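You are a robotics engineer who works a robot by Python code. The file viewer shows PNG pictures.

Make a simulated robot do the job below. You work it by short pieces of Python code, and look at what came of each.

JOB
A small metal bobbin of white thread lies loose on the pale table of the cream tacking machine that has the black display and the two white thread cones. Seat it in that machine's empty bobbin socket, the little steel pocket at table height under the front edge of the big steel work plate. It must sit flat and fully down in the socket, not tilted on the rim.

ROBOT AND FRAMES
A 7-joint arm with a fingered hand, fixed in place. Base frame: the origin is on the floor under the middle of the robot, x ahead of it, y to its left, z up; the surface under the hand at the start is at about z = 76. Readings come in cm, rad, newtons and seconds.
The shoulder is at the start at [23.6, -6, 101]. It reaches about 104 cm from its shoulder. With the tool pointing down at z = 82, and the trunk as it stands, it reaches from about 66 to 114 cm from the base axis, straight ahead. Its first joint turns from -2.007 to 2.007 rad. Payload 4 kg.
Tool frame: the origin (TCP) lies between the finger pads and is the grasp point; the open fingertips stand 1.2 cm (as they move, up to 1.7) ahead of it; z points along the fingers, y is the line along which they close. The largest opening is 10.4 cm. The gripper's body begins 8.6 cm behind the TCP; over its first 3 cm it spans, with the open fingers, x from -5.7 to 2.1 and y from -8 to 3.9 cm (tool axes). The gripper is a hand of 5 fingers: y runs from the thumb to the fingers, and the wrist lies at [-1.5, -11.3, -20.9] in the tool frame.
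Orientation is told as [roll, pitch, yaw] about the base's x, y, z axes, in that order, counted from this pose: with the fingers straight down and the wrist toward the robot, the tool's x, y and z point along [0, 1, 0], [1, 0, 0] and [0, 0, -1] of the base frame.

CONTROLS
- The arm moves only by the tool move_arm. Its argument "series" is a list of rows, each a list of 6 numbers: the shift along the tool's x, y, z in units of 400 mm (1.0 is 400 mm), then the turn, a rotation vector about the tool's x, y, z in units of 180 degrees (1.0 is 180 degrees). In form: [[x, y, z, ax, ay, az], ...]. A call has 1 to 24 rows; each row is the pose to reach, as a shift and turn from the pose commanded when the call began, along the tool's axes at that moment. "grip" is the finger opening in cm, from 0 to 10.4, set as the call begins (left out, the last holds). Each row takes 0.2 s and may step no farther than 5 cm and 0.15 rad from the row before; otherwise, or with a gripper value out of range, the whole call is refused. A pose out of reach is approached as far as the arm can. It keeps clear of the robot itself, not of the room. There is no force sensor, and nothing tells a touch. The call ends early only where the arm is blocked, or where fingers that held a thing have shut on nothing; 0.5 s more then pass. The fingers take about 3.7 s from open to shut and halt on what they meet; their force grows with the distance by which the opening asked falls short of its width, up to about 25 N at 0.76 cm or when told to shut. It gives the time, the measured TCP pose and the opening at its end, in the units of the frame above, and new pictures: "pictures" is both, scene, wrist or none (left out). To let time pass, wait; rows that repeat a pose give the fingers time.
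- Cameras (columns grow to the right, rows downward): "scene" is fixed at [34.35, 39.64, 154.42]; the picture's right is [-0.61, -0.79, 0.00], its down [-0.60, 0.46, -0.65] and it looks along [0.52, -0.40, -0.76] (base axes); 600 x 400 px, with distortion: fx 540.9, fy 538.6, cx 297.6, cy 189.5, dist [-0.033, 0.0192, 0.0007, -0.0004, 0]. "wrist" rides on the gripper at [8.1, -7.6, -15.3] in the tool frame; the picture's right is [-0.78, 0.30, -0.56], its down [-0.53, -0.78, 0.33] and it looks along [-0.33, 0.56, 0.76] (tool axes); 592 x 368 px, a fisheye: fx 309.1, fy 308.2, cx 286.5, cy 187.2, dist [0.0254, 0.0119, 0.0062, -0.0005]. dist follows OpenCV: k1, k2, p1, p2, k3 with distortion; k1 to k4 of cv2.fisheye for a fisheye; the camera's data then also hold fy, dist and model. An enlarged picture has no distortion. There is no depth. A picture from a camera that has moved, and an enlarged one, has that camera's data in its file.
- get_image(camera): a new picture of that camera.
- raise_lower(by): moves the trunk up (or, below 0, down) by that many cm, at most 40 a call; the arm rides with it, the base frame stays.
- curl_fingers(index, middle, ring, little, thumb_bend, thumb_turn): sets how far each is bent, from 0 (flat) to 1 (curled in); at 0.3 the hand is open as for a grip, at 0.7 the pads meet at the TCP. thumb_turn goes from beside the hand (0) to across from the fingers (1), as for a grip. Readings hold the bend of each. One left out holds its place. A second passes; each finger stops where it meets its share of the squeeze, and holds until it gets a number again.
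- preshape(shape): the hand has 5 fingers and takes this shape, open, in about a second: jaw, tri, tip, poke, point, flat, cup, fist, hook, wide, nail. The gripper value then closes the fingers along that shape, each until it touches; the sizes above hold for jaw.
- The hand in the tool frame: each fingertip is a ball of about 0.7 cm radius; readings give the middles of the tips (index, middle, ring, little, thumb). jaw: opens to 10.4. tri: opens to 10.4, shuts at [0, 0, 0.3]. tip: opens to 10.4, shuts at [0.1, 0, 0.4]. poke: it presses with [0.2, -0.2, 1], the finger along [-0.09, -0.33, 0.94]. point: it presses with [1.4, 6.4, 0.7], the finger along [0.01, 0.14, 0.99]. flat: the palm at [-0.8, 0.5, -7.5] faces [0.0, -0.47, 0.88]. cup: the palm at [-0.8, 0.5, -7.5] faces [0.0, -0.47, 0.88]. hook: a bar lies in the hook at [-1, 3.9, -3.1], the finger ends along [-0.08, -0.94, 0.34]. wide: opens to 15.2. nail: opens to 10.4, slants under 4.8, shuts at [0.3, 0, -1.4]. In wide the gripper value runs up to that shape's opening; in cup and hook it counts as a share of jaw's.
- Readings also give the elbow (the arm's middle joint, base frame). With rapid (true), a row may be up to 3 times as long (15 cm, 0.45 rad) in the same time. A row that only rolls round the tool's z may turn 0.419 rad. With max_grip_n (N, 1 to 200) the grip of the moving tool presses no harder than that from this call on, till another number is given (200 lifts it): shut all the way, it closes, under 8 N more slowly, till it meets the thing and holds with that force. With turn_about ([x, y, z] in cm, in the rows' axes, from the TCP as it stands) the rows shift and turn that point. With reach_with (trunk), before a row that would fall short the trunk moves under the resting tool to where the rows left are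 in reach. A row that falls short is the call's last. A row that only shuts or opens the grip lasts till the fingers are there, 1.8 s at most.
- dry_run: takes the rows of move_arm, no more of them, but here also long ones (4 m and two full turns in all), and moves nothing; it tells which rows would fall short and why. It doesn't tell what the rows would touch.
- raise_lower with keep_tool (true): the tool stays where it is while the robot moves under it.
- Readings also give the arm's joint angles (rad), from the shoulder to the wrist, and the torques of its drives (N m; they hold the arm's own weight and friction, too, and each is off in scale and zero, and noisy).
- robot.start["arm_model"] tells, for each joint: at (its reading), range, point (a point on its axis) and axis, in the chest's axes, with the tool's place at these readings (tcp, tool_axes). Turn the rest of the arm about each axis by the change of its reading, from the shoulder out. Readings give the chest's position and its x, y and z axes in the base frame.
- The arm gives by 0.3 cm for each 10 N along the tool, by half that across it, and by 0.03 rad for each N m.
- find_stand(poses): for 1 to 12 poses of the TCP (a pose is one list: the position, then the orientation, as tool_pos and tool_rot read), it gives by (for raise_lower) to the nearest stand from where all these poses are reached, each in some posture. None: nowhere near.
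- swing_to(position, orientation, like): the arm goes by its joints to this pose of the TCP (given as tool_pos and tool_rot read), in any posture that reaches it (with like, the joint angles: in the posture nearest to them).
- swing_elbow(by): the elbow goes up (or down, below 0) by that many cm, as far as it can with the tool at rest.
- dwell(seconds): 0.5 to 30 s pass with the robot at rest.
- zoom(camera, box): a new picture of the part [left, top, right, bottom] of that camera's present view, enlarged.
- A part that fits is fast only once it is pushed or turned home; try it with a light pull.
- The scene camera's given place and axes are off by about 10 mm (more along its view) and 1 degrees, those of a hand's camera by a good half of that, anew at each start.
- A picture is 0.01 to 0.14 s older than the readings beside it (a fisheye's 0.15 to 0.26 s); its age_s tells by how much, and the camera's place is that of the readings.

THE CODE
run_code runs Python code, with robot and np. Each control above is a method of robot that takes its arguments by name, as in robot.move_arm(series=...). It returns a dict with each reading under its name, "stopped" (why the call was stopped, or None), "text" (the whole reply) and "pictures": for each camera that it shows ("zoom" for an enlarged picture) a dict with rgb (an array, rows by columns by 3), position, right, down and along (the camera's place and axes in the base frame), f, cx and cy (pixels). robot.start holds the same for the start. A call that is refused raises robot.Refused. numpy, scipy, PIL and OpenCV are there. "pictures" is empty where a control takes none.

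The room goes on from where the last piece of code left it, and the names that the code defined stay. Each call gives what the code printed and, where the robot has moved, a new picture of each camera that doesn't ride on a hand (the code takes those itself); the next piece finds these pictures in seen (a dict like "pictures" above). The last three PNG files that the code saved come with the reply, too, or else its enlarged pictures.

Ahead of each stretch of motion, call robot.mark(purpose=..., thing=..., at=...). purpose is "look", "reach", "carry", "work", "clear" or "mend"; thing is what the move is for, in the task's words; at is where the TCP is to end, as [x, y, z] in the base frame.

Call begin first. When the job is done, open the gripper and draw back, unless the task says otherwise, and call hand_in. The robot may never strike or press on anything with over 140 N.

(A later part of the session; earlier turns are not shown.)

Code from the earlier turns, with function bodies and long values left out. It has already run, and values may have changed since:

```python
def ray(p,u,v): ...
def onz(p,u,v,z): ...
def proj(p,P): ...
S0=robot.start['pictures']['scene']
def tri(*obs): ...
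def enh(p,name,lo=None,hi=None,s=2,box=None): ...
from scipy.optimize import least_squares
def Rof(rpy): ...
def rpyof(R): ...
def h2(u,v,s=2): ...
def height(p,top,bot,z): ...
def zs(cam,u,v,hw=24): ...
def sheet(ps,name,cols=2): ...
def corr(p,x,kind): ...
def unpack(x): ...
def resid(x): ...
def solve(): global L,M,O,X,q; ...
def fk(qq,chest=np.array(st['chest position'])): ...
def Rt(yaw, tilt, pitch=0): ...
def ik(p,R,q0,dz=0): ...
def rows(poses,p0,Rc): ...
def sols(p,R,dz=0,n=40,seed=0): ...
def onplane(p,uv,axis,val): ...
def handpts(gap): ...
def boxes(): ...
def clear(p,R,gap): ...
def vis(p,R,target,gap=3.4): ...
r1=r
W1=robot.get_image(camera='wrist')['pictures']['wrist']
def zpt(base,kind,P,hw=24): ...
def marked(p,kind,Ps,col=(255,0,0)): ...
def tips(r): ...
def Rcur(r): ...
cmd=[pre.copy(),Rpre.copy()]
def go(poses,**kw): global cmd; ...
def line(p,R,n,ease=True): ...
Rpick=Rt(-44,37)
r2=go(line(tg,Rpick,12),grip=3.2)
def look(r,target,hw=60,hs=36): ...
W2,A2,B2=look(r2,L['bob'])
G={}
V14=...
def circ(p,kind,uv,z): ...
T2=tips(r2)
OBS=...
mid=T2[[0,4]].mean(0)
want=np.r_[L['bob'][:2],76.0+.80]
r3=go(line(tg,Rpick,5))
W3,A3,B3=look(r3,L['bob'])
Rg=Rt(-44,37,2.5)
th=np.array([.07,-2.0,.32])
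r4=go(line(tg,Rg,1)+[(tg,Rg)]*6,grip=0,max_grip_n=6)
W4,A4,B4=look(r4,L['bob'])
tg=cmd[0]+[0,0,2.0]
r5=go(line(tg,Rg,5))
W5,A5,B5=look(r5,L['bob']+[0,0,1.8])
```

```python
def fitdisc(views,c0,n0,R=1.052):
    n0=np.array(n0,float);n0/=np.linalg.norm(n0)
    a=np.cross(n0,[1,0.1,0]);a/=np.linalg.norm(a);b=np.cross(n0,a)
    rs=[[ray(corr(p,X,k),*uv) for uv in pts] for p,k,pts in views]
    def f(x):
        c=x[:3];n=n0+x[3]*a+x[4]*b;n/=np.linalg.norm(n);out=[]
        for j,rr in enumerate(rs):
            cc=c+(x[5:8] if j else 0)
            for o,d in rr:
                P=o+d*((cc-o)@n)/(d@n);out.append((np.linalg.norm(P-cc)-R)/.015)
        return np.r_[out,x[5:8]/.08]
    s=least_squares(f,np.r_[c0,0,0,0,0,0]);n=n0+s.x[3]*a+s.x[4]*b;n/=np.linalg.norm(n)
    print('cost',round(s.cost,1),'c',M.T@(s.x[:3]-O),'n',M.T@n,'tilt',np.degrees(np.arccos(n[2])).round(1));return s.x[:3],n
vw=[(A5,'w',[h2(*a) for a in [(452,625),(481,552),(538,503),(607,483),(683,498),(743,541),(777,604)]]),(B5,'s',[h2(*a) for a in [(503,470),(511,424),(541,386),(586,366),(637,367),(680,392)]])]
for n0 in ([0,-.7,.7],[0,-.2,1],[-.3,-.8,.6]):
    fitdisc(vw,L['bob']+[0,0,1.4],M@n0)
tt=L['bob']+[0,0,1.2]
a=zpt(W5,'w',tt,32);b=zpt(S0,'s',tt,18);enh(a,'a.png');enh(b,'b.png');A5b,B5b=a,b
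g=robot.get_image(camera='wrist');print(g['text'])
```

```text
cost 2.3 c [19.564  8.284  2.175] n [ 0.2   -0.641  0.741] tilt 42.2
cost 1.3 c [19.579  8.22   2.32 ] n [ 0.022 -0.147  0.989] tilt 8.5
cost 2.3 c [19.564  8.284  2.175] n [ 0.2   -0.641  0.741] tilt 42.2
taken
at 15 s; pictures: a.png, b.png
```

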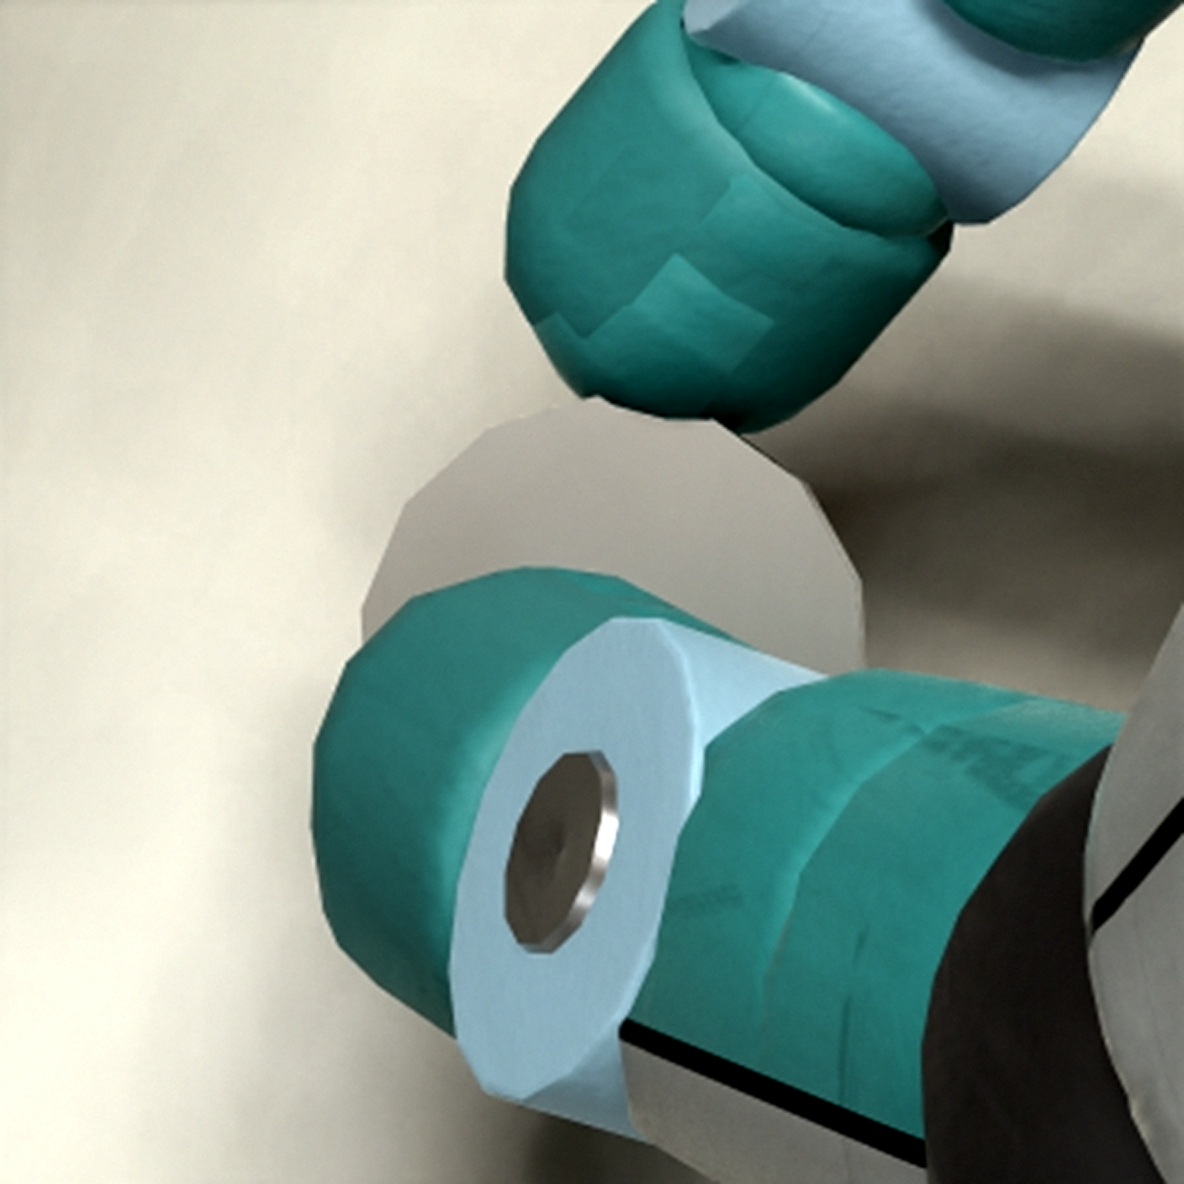

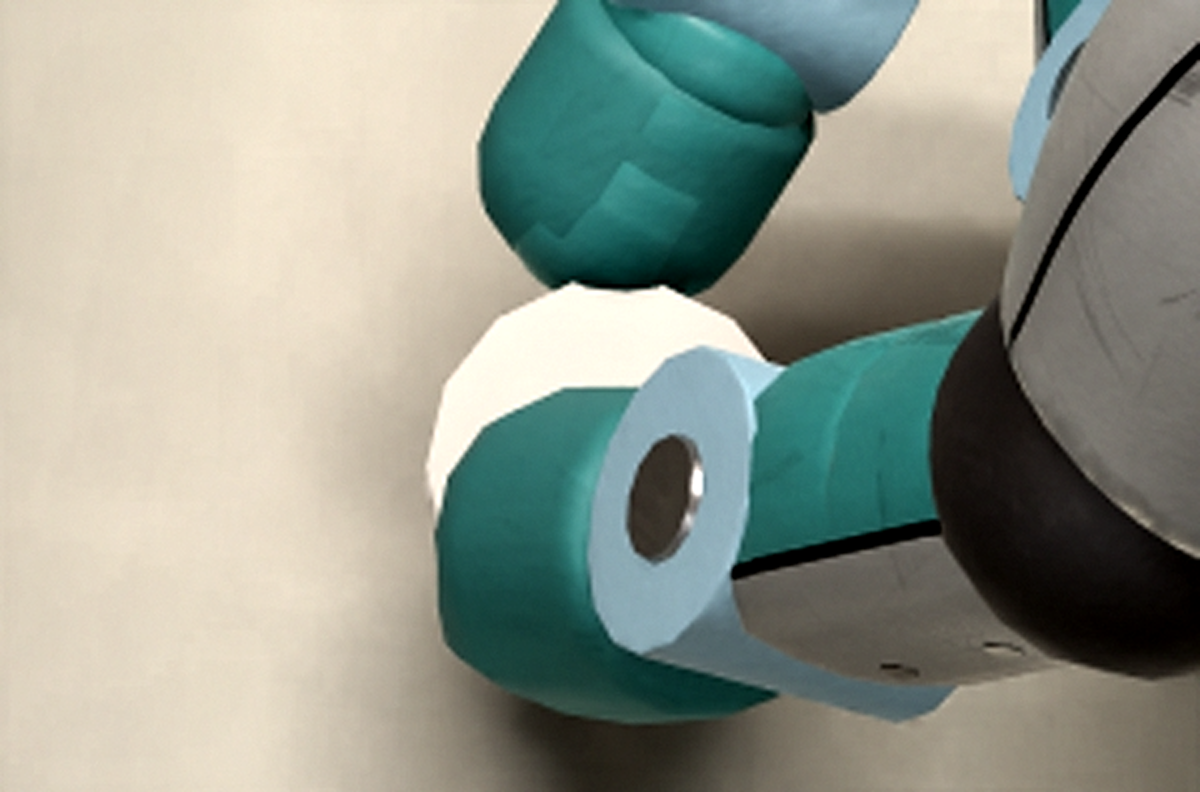

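```python
from scipy.interpolate import PchipInterpolator
tipc=np.array([.05,-.07,.32])
def pose(u,v,h,yaw,tilt,pitch):
    R=Rt(yaw,tilt,pitch);return O+M@[u,v,h]-R@tipc,R
c0=M.T@(cmd[0]+cmd[1]@tipc-O);print(c0,np.degrees(q['ang']))
K=np.array([[*c0,-44,37,2.5],[19.3,4.5,3.0,-80,38,2.5],[17.5,.6,3.1,-112,40,2.5],[12,-.7,3.3,-128,42,2.5],[5,-.7,3.5,-132,42,2.5],[0,-.4,3.5,-132,42,2.5]])
sp=PchipInterpolator([0,1,2,3,4,5],K)
qq=np.array(r5['joint angles'])
for s in np.arange(0,5.1,.5):
    pp=pose(*sp(s));qq,e,pts=ik(*pp,qq);print(s,sp(s).round(1),clear(*pp,1.2),qq.round(2),round(e,2))
print(robot.dry_run(series=rows([pose(*sp(s)) for s in np.linspace(0,5,25)[1:]],*cmd))['text'])
```

```text
[19.382  8.619  2.823] -44.88114161677045
0.0 [ 19.4   8.6   2.8 -44.   37.    2.5] {'plate': 6.85, 'block': 15.6, 'tray': 8.71, 'head': 14.6, 'disp': 12.84, 'rods': 10.2, 'rod2': 15.23, 'table': 1.87} [-0.38  0.64  0.02  2.48  0.49 -0.83  0.9 ] 0.0
0.5 [ 19.4   6.5   2.9 -62.5  37.4   2.5] {'plate': 6.34, 'block': 15.19, 'tray': 11.37, 'head': 12.66, 'disp': 10.47, 'rods': 12.39, 'rod2': 13.81, 'table': 1.97} [-0.54  0.65  0.07  2.42  1.06 -0.85  0.83] 0.0
1.0 [ 19.3   4.5   3.  -80.   38.    2.5] {'plate': 5.49, 'block': 14.8, 'tray': 13.93, 'head': 11.13, 'disp': 8.73, 'rods': 14.72, 'rod2': 13.08, 'table': 2.05} [-0.61  0.68  0.15  2.31  1.54 -0.94  0.73] 0.0
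1.5 [ 18.7   2.3   3.  -97.6  38.9   2.5] {'plate': 3.66, 'block': 13.91, 'tray': 16.59, 'head': 9.63, 'disp': 7.35, 'rods': 16.82, 'rod2': 12.86, 'table': 2.1} [-0.63  0.74  0.23  2.14  1.92 -1.09  0.7 ] 0.0
2.0 [  17.5    0.6    3.1 -112.    40.     2.5] {'plate': 2.0, 'block': 12.43, 'tray': 18.34, 'head': 8.24, 'disp': 6.48, 'rods': 18.26, 'rod2': 13.02, 'table': 2.15} [-0.64  0.81  0.26  1.96  2.15 -1.24  0.71] 0.0
2.5 [  15.2   -0.3    3.2 -121.9   41.2    2.5] {'plate': 1.4, 'block': 10.08, 'tray': 19.2, 'head': 6.88, 'disp': 6.22, 'rods': 18.7, 'rod2': 13.09, 'table': 2.24} [-0.65  0.88  0.26  1.78  2.29 -1.36  0.72] 0.0
3.0 [  12.    -0.7    3.3 -128.    42.     2.5] {'plate': 1.47, 'block': 7.11, 'tray': 19.72, 'head': 6.25, 'disp': 6.05, 'rods': 18.76, 'rod2': 13.32, 'table': 2.35} [-0.66  0.95  0.26  1.6   2.36 -1.47  0.7 ] 0.0
3.5 [   8.5   -0.7    3.4 -130.8   42.     2.5] {'plate': 0.92, 'block': 4.1, 'tray': 19.79, 'head': 5.9, 'disp': 5.63, 'rods': 18.77, 'rod2': 14.25, 'table': 2.47} [-0.67  1.02  0.26  1.42  2.39 -1.56  0.65] 0.0
4.0 [   5.    -0.7    3.5 -132.    42.     2.5] {'plate': 0.94, 'block': 1.75, 'tray': 19.83, 'head': 5.74, 'disp': 5.44, 'rods': 18.79, 'rod2': 15.92, 'table': 2.55} [-0.68  1.09  0.25  1.25  2.39 -1.64  0.6 ] 0.0
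4.5 [   2.3   -0.6    3.5 -132.    42.     2.5] {'plate': 0.86, 'block': 1.52, 'tray': 20.0, 'head': 5.65, 'disp': 5.37, 'rods': 18.82, 'rod2': 17.58, 'table': 2.55} [-0.7   1.15  0.25  1.11  2.39 -1.7   0.54] 0.0
5.0 [   0.    -0.4    3.5 -132.    42.     2.5] {'plate': 0.69, 'block': 1.22, 'tray': 20.29, 'head': 5.67, 'disp': 5.51, 'rods': 19.0, 'rod2': 19.08, 'table': 2.55} [-0.71  1.21  0.24  0.97  2.38 -1.76  0.49] 0.0
every row is in reach
fingertips at the last pose, as now bent (base frame): [[78.1, 29.0, 79.4], [75.7, 33.1, 83.2], [74.5, 34.4, 82.6], [73.7, 35.3, 82.3], [79.5, 30.9, 79.6]]
at 15 s; pictures: scene
```

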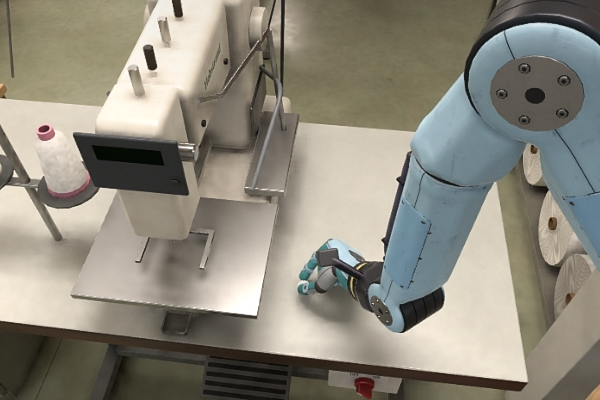

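```python
ss=[1.5*(lambda t:t*t*(3-2*t))(i/13) for i in range(1,14)]
path=[pose(*sp(s)) for s in ss]
robot.mark(purpose='carry',thing='bobbin',at=[float(a) for a in path[-1][0]])
r6=go(path)
W6,A6,B6=look(r6,tips(r6)[[0,4]].mean(0)-[0,0,.2])
```

```text
time: 18.1
tool_pos: [67.36, 14.87, 79.17]
tool_rot: [0.68, 0.039, -1.7]
finger_gap: 1.07
shape: tip
bend: [0.67, 0.97, 0.99, 1.0, 0.65, 1.0]
fingertips: [[0.05, 1.1, 0.41], [-0.86, -0.38, -5.41], [-2.45, -0.59, -6.08], [-3.72, -0.66, -6.66], [0.04, -1.24, 0.22]]
joint angles: [-0.719, 0.726, 0.124, 2.136, 1.96, -1.033, 0.663]
joint torques: [0.37, -21.87, 0.28, -3.53, -0.11, -1.15, -0.01]
elbow: [46.82, 15.09, 129.97]
joints allow a turn about the tool's z of: [3.316, -1.92]
trunk travel left (down, up): [-54.5, 36.5]
chest position: [23.78, 0.06, 100.89]
chest axes: [[1.0, 0.0, -0.001], [0.0, 1.0, -0.0004], [0.001, 0.0004, 1.0]]
err [-0.112 -0.061 -0.08 ] [-0.005 -0.     0.003]
tips [[19.499  2.986  2.853]
 [17.725  1.466  3.086]]
pred w [[640.686 401.905]
 [552.013 721.588]
 [599.911 568.412]] pred s [[709.563 337.181]
 [505.19  448.164]
 [608.109 402.402]] 1435.6 4425.5
at 18 s; pictures: scene, w.png, a.png, b.png
```

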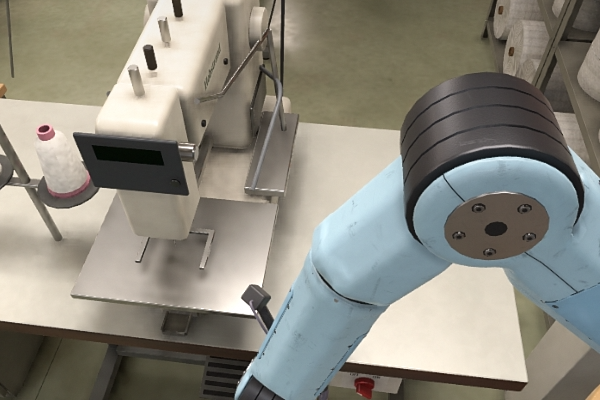

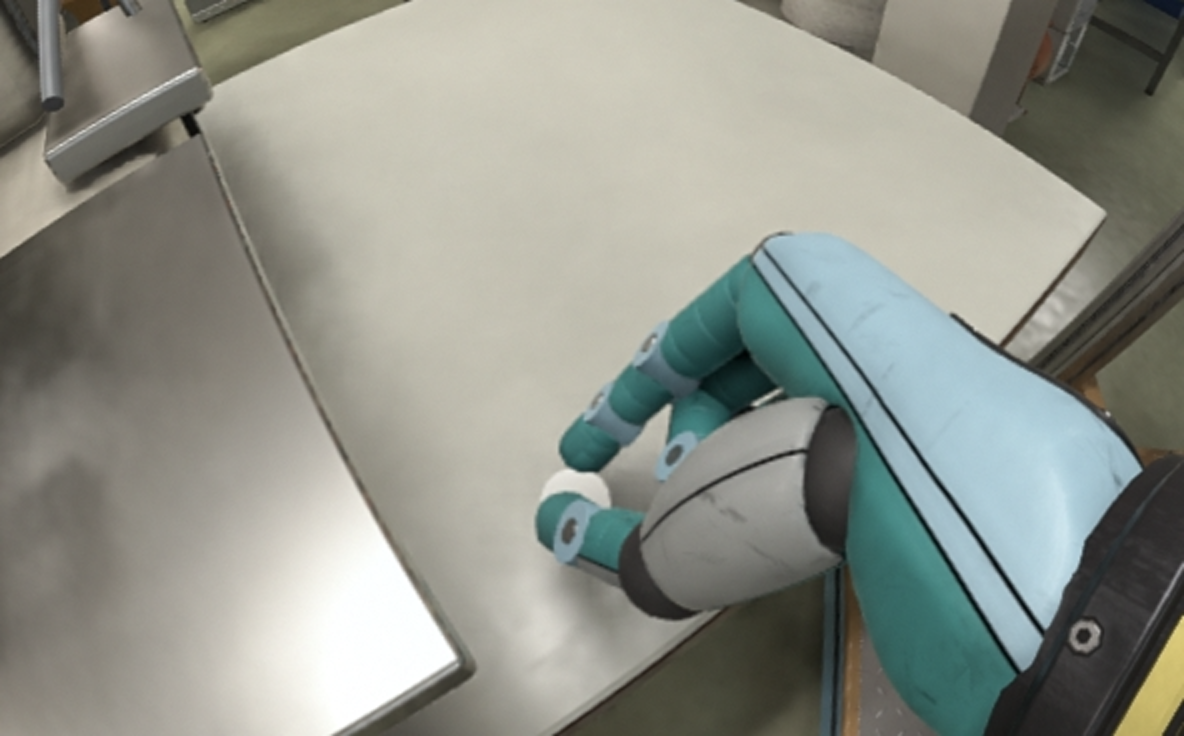

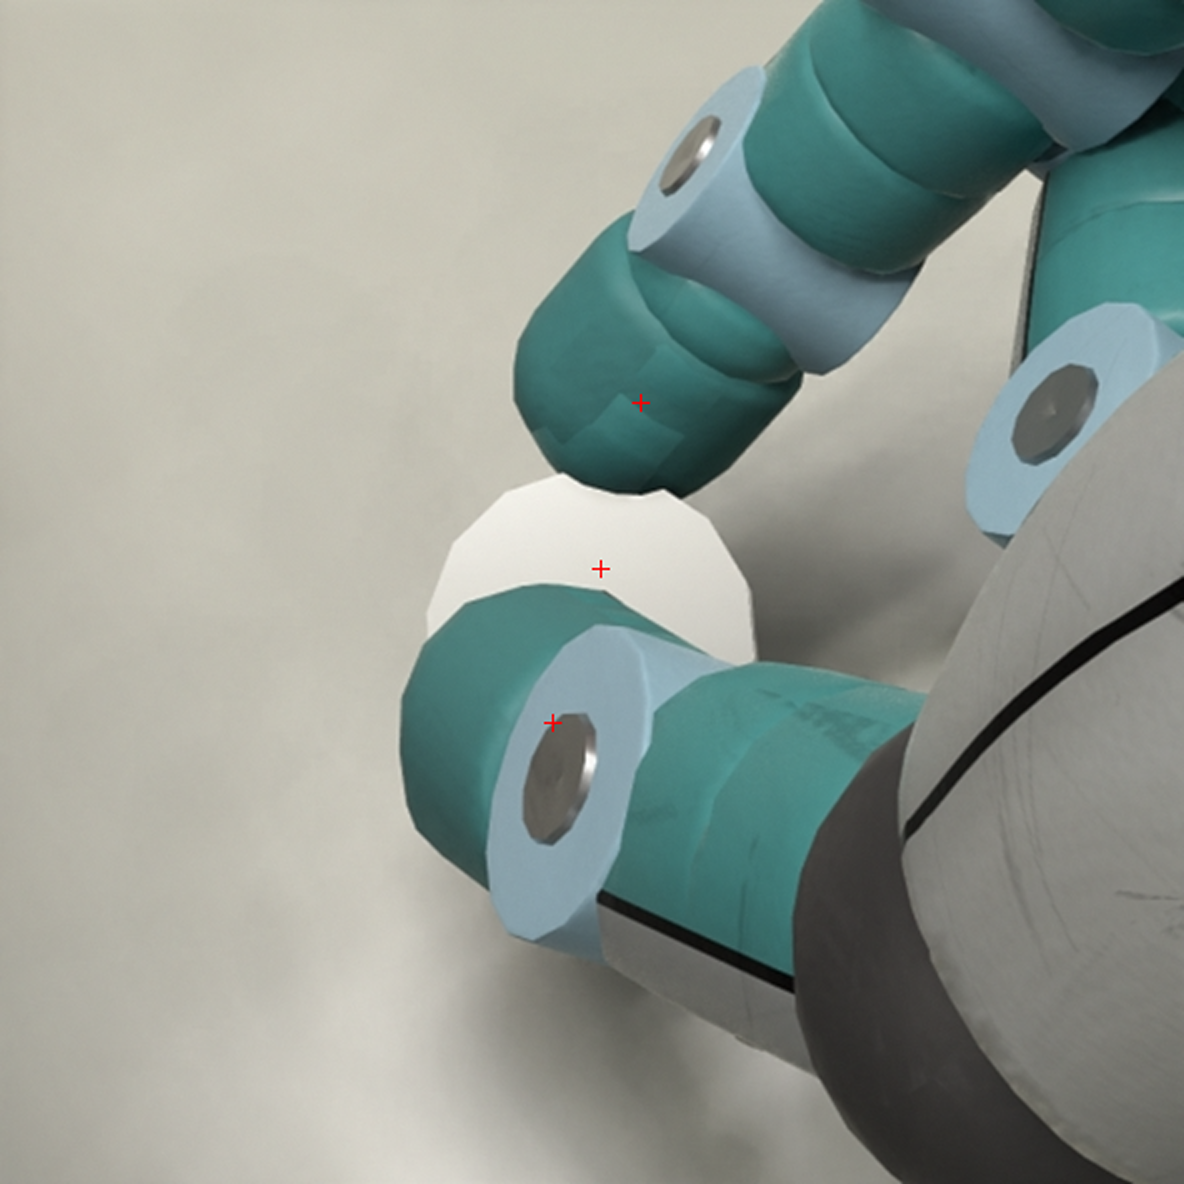

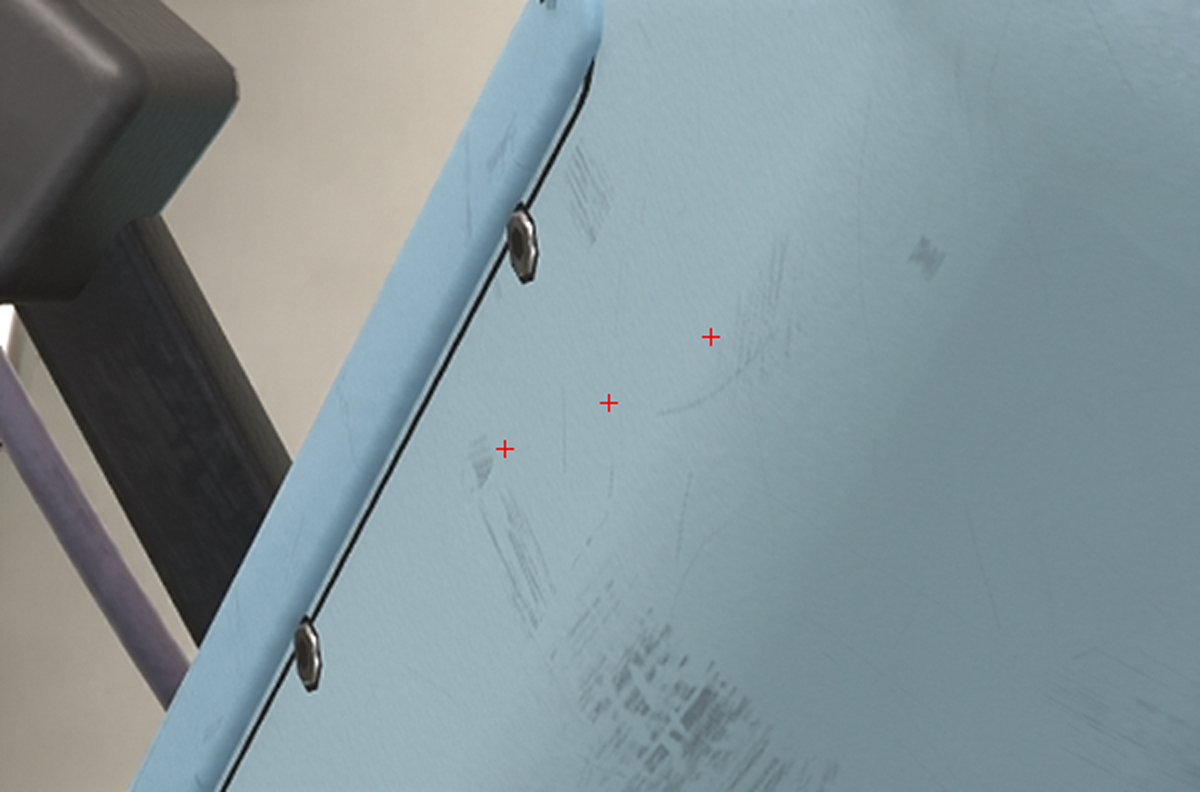

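```python
K2=np.array([sp(1.5),[17,.1,3.1,-116,40.5,3],[12,-.8,3.3,-128,42,4],[7.5,-.8,3.45,-132,43,5],[4.0,-.7,3.5,-132,43,5]])
sp2=PchipInterpolator([0,1,2,3,4],K2)
ss=[4*(lambda t:t*t*(3-2*t))(i/18) for i in range(1,19)]
path=[pose(*sp2(s)) for s in ss]
cs=[clear(*pp,1.2) for pp in path];mn={k:min(c[k] for c in cs) for k in cs[0]};print(mn)
d=robot.dry_run(series=rows(path,*cmd))['text'];print(d[:60])
if min(mn.values())>.8 and d.startswith('every'):
    robot.mark(purpose='carry',thing='bobbin',at=[float(a) for a in path[-1][0]])
    r7=go(path)
    W7,A7,B7=look(r7,O+M@[1.8,0,.9],hw=70)
```

```text
{'plate': 1.1, 'block': 1.61, 'tray': 16.72, 'head': 6.02, 'disp': 5.54, 'rods': 16.93, 'rod2': 12.87, 'table': 2.1}
every row is in reach
fingertips at the last pose, as now be
time: 22.8
tool_pos: [75.58, 27.37, 79.66]
tool_rot: [0.747, 0.088, -2.305]
finger_gap: 1.05
shape: tip
bend: [0.67, 0.97, 0.99, 1.0, 0.65, 1.0]
fingertips: [[0.14, 1.01, 0.36], [-0.86, -0.38, -5.41], [-2.45, -0.59, -6.08], [-3.72, -0.66, -6.66], [0.03, -1.25, 0.18]]
joint angles: [-0.744, 1.084, 0.148, 1.236, 2.454, -1.587, 0.583]
joint torques: [0.47, -29.85, 0.63, -6.31, -0.41, -0.92, 0.03]
elbow: [52.2, 21.28, 117.46]
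joints allow a turn about the tool's z of: [2.793, -6.283]
trunk travel left (down, up): [-54.5, 36.5]
chest position: [23.72, 0.05, 100.98]
chest axes: [[1.0, 0.0, -0.0011], [0.0, 1.0, -0.0007], [0.0011, 0.0007, 1.0]]
err [ 0.059  0.043 -0.02 ] [ 0.003  0.002 -0.001]
tips [[ 5.131 -0.512  3.416]
 [ 2.898 -0.825  3.672]]
pred w [[754.532  83.487]
 [696.086 333.041]
 [609.964 539.119]] pred s [[892.889 371.728]
 [650.682 362.619]
 [604.675 408.676]] 1136.4 4401.9
at 23 s; pictures: scene, w.png, a.png, b.png
```

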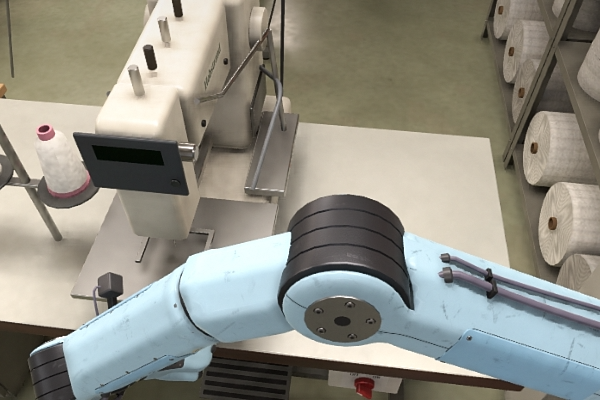

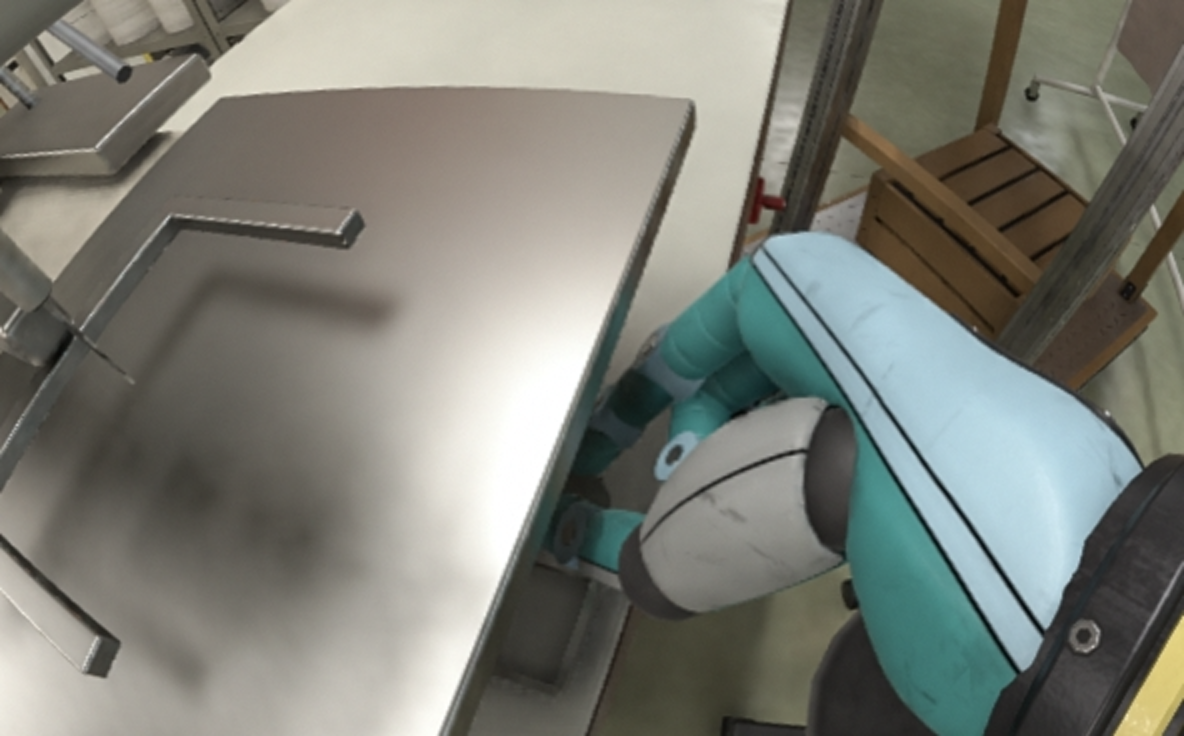

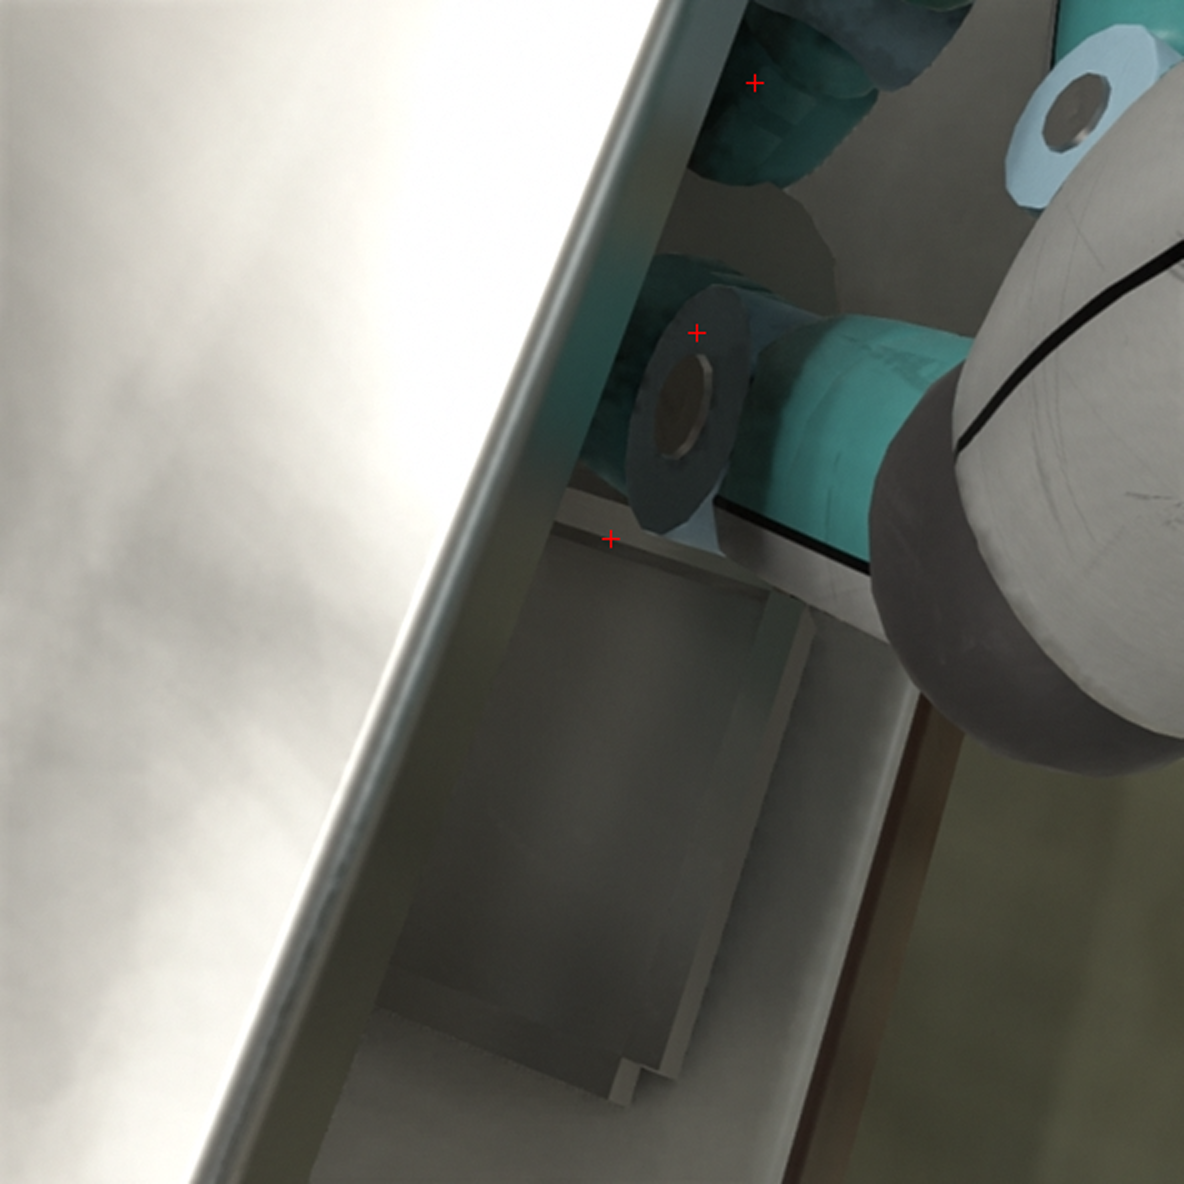

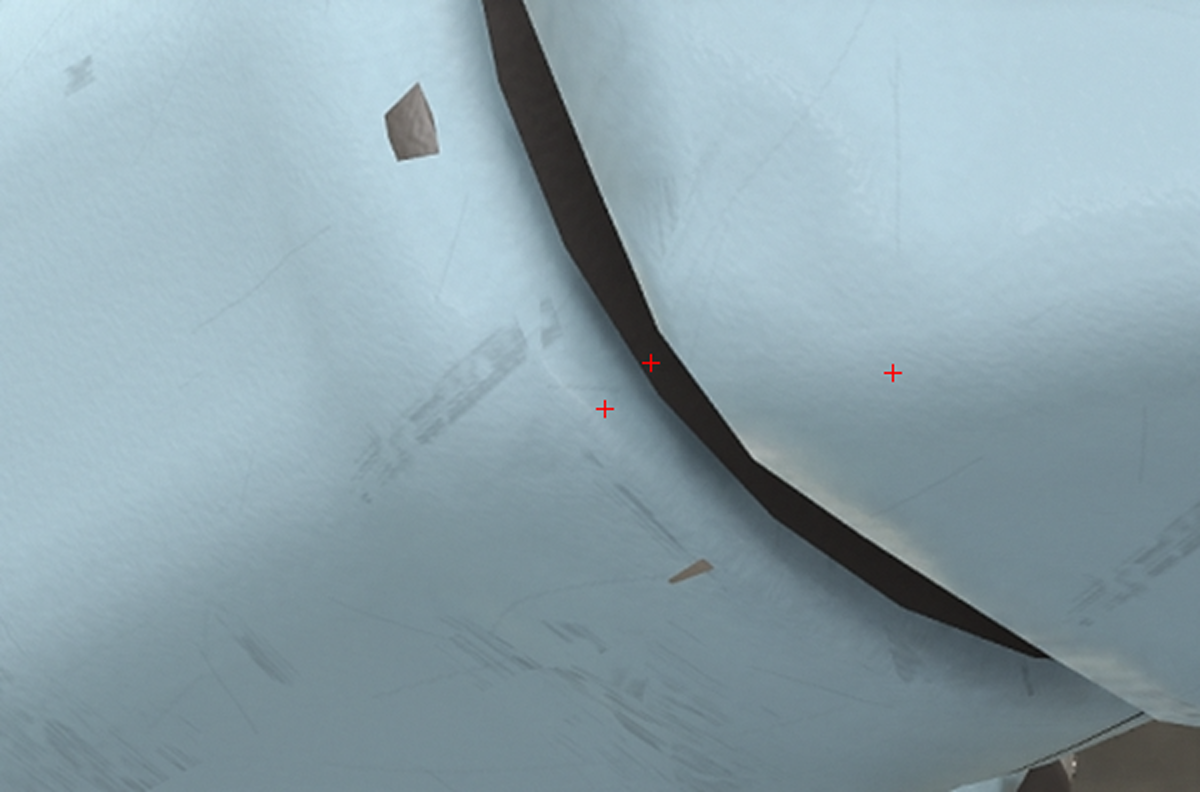

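```python
c7=corr(A7,X,'w')
for k,uv in dict(LIF=(622,1057),LOF=(608,1098),FLt=(660,1071),RIF=(771,590),FRt=(804,603)).items():
    print(k,M.T@(onz(c7,*h2(*uv),O[2]+.9)-O),M.T@(L[k]-O))
# bobbin's top-face centre in the tool frame, from the last clear close view
c6=corr(A6,X,'w');uv=[h2(*a) for a in [(427,612),(452,545),(507,491),(563,473),(664,489),(708,517),(748,586),(756,655)]]
ds=np.array([ray(c6,*a)[1] for a in uv]);o=c6['position']
ax=np.linalg.lstsq(ds,np.ones(len(ds)),rcond=None)[0];ca=1/np.linalg.norm(ax);ax*=ca
cw=o+ax*1.05/np.tan(np.arccos(ca));R6=Rcur(r6)
cT=R6.T@(cw-np.array(r6['tool_pos']));nT=R6.T@(-ax);print('face centre tool',cT,'normal',nT)
def bobpts(p,R,n_=None):
    n=R@(nT if n_ is None else n_);c=p+R@cT;a=np.cross(n,[0,0,1]);a/=np.linalg.norm(a);b=np.cross(n,a)
    t=np.linspace(0,2*np.pi,36,endpoint=False);ring=1.05*(np.outer(np.cos(t),a)+np.outer(np.sin(t),b))
    return c+ring,c+ring-.9*n
top,bot=bobpts(np.array(r7['tool_pos']),Rcur(r7))
for a in (top,bot): a=(a-O)@M;print(a.mean(0),a.min(0),a.max(0),a[a[:,2].argmin()])
enh(marked(A7,'w',np.vstack([top,[L[k] for k in ('LIF','LOF','FLt','RIF','FRt')]])),'a.png',10,130)
```

```text
LIF [-1.813 -1.465  0.9  ] [-1.797 -1.702  0.895]
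LOF [-2.102 -1.459  0.9  ] [-2.097 -1.702  0.895]
FLt [-1.806 -1.773  0.9  ] [-1.797 -2.002  0.895]
RIF [ 1.811 -1.456  0.9  ] [ 1.797 -1.702  0.895]
FRt [ 1.793 -1.753  0.9  ] [ 1.797 -2.002  0.895]
face centre tool [-0.179 -0.501  0.487] normal [ 0.443 -0.389 -0.808]
[ 3.608 -0.734  3.24 ] [ 2.606 -1.752  2.839] [4.611 0.283 3.64 ] [ 2.852 -1.343  2.839]
[ 3.876 -0.519  2.408] [ 2.873 -1.537  2.007] [4.878 0.498 2.808] [ 3.119 -1.128  2.007]
at 23 s; pictures: a.png
```

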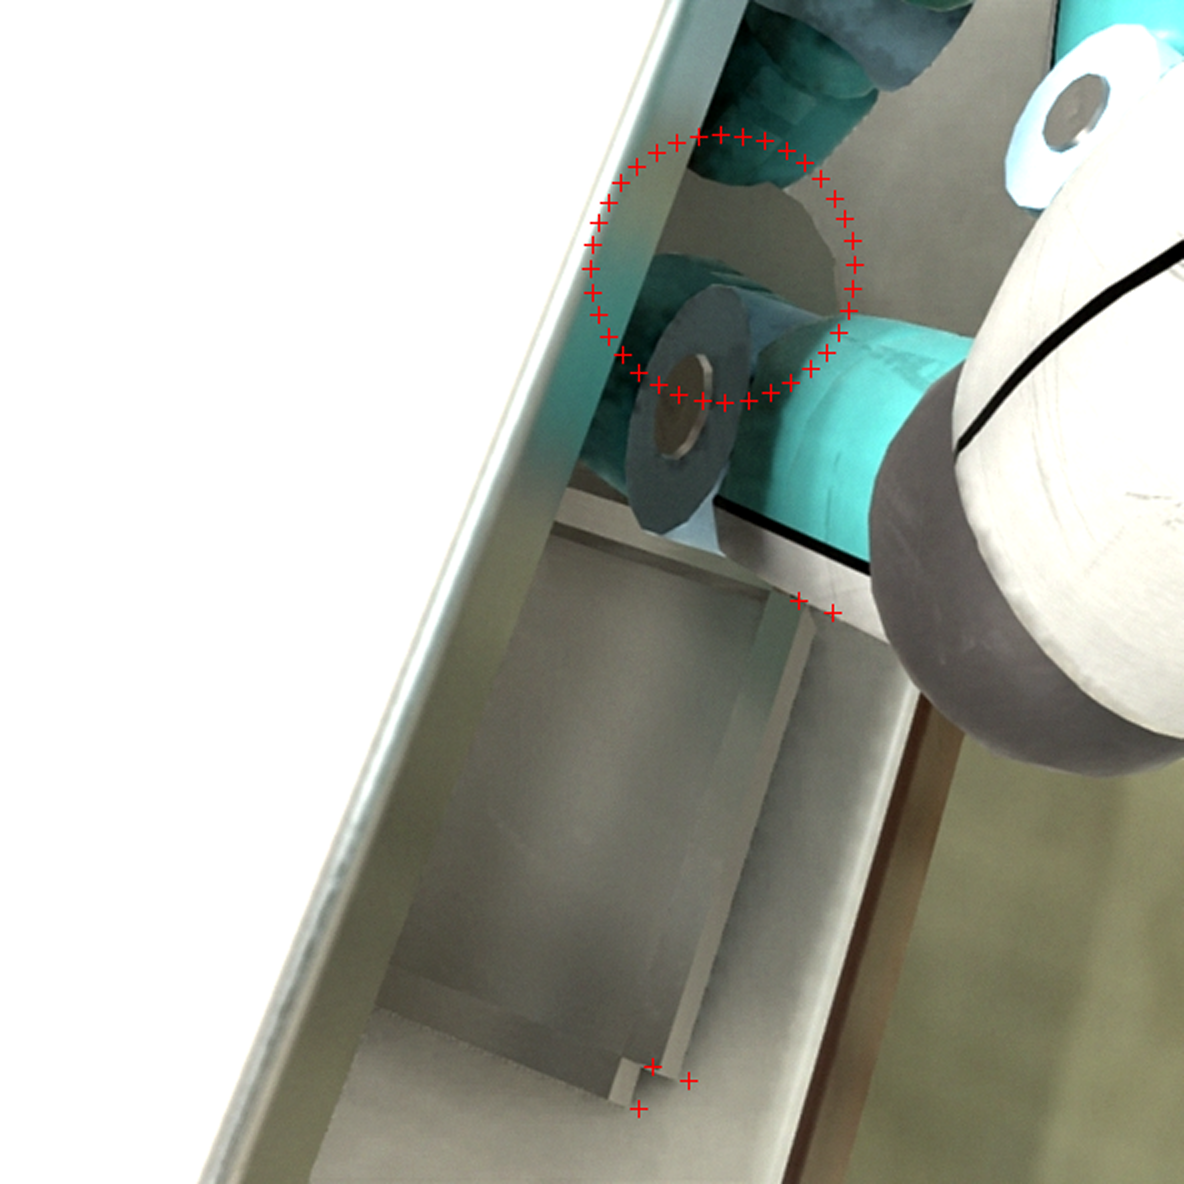

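```python
def Rcam(p): return np.stack([p['right'],p['down'],p['along']],1)
for rr,ww in ((r1,W1),(r2,W2),(r3,W3),(r4,W4),(r5,W5),(r6,W6),(r7,W7)):
    R_=Rcur(rr);print(R_.T@(ww['position']-np.array(rr['tool_pos'])),Rcam(ww).T@(np.array(rr['tool_pos'])-ww['position']))
cC=Rcam(c6).T@(cw-c6['position']);print('face centre in camera',cC)
cw7=c7['position']+Rcam(c7)@cC
R7=Rcur(r7);p7=np.array(r7['tool_pos'])
cT=R7.T@(cw7-p7);nT=R7.T@(c7['position']-cw7);nT/=np.linalg.norm(nT)
top,bot=bobpts(p7,R7)
Op=O+M@[0,.24,0]
for a in (top,bot): a=(a-Op)@M;print(a.mean(0),a.min(0),a.max(0),a[a[:,2].argmin()])
enh(marked(A7,'w',top),'a.png',10,130,box=(250,40,480,270),s=4)
# plate's front edge in this picture
for uv in ((612,130),(230,1100)): print('top',M.T@(onz(c7,*h2(*uv),O[2]+q['ph'])-Op))
for uv in ((700,135),(320,1150)): print('bot',M.T@(onz(c7,*h2(*uv),O[2]+q['ph']-.8)-Op))
```

```text
[  8.146  -7.665 -15.313] [ 0.102  3.491 18.638]
[  8.158  -7.597 -15.197] [ 0.156  3.482 18.521]
[  8.096  -7.555 -15.205] [ 0.094  3.51  18.479]
[  8.097  -7.689 -15.214] [ 0.075  3.484 18.548]
[  8.107  -7.679 -15.277] [ 0.057  3.402 18.614]
[  8.327  -7.62  -15.42 ] [ 0.104  3.597 18.767]
[  8.259  -7.821 -15.3  ] [ 0.214  3.415 18.757]
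face centre in camera [ 0.087  3.832 18.142]
[ 3.427 -0.906  3.146] [ 2.425 -1.923  2.743] [4.429 0.111 3.549] [ 2.673 -1.515  2.743]
[ 3.696 -0.689  2.315] [ 2.694 -1.706  1.912] [4.698 0.328 2.718] [ 2.942 -1.298  1.912]
top [ 1.896 -1.919  9.911]
top [-2.628 -1.922  9.911]
bot [ 2.309 -2.129  9.111]
bot [-2.707 -2.124  9.111]
at 23 s; pictures: a.png
```

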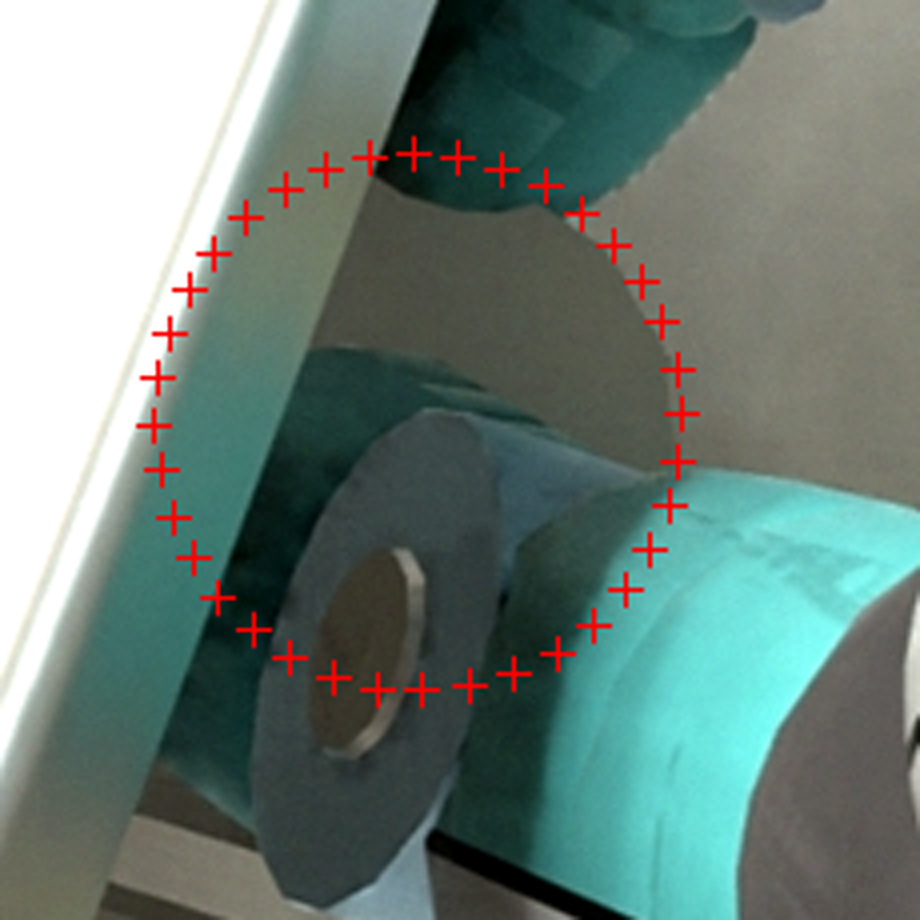

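```python
K3=np.array([[4,-.7,3.5],[2.2,-.52,3.4],[.8,-.3,3.1],[.47,-.14,2.5],[.45,-.1,1.95]])
sp3=PchipInterpolator([0,1,2,3,4],K3)
ss=[4*(lambda t:.5*t+.5*t*t*(3-2*t))(i/12) for i in range(1,13)]
path=[pose(*sp3(s),-132,43,5) for s in ss]
cs=[clear(*pp,1.2) for pp in path];mn={k:min(c[k] for c in cs) for k in cs[0]};print(mn,clear(*path[-1],2.8))
d=robot.dry_run(series=rows(path,*cmd))['text'];print(d[:30])
if min(mn.values())>.7 and d.startswith('every'):
    robot.mark(purpose='carry',thing='bobbin',at=[float(a) for a in path[-1][0]])
    r8=go(path)
    W8=robot.get_image(camera='wrist')['pictures']['wrist'];enh(W8,'w.png',0,255)
    A8=zpt(W8,'w',Op+[0,0,.9],55);enh(A8,'a.png',5,120)
```

```text
{'plate': 1.01, 'block': 0.91, 'tray': 19.88, 'head': 5.45, 'disp': 5.42, 'rods': 18.83, 'rod2': 16.11, 'table': 0.94} {'plate': 1.46, 'block': 0.87, 'tray': 19.66, 'head': 5.45, 'disp': 6.07, 'rods': 19.28, 'rod2': 18.98, 'table': 0.87}
every row is in reach
fingerti
time: 25.6
tool_pos: [78.36, 29.56, 78.12]
tool_rot: [0.747, 0.088, -2.305]
finger_gap: 1.05
shape: tip
bend: [0.67, 0.97, 0.99, 1.0, 0.65, 1.0]
fingertips: [[0.14, 1.01, 0.36], [-0.86, -0.38, -5.41], [-2.45, -0.59, -6.08], [-3.72, -0.66, -6.66], [0.03, -1.25, 0.18]]
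joint angles: [-0.747, 1.189, 0.148, 1.045, 2.438, -1.651, 0.524]
joint torques: [0.3, -31.33, 0.64, -6.69, -0.44, -0.91, 0.04]
elbow: [53.06, 22.26, 113.53]
joints allow a turn about the tool's z of: [2.793, -6.283]
trunk travel left (down, up): [-54.5, 36.5]
chest position: [23.72, 0.05, 100.98]
chest axes: [[1.0, 0.0, -0.0011], [0.0, 1.0, -0.0007], [0.0011, 0.0007, 1.0]]
err [ 0.095 -0.133 -0.01 ] [ 0.003  0.002 -0.001]
at 26 s; pictures: scene, w.png, a.png
```

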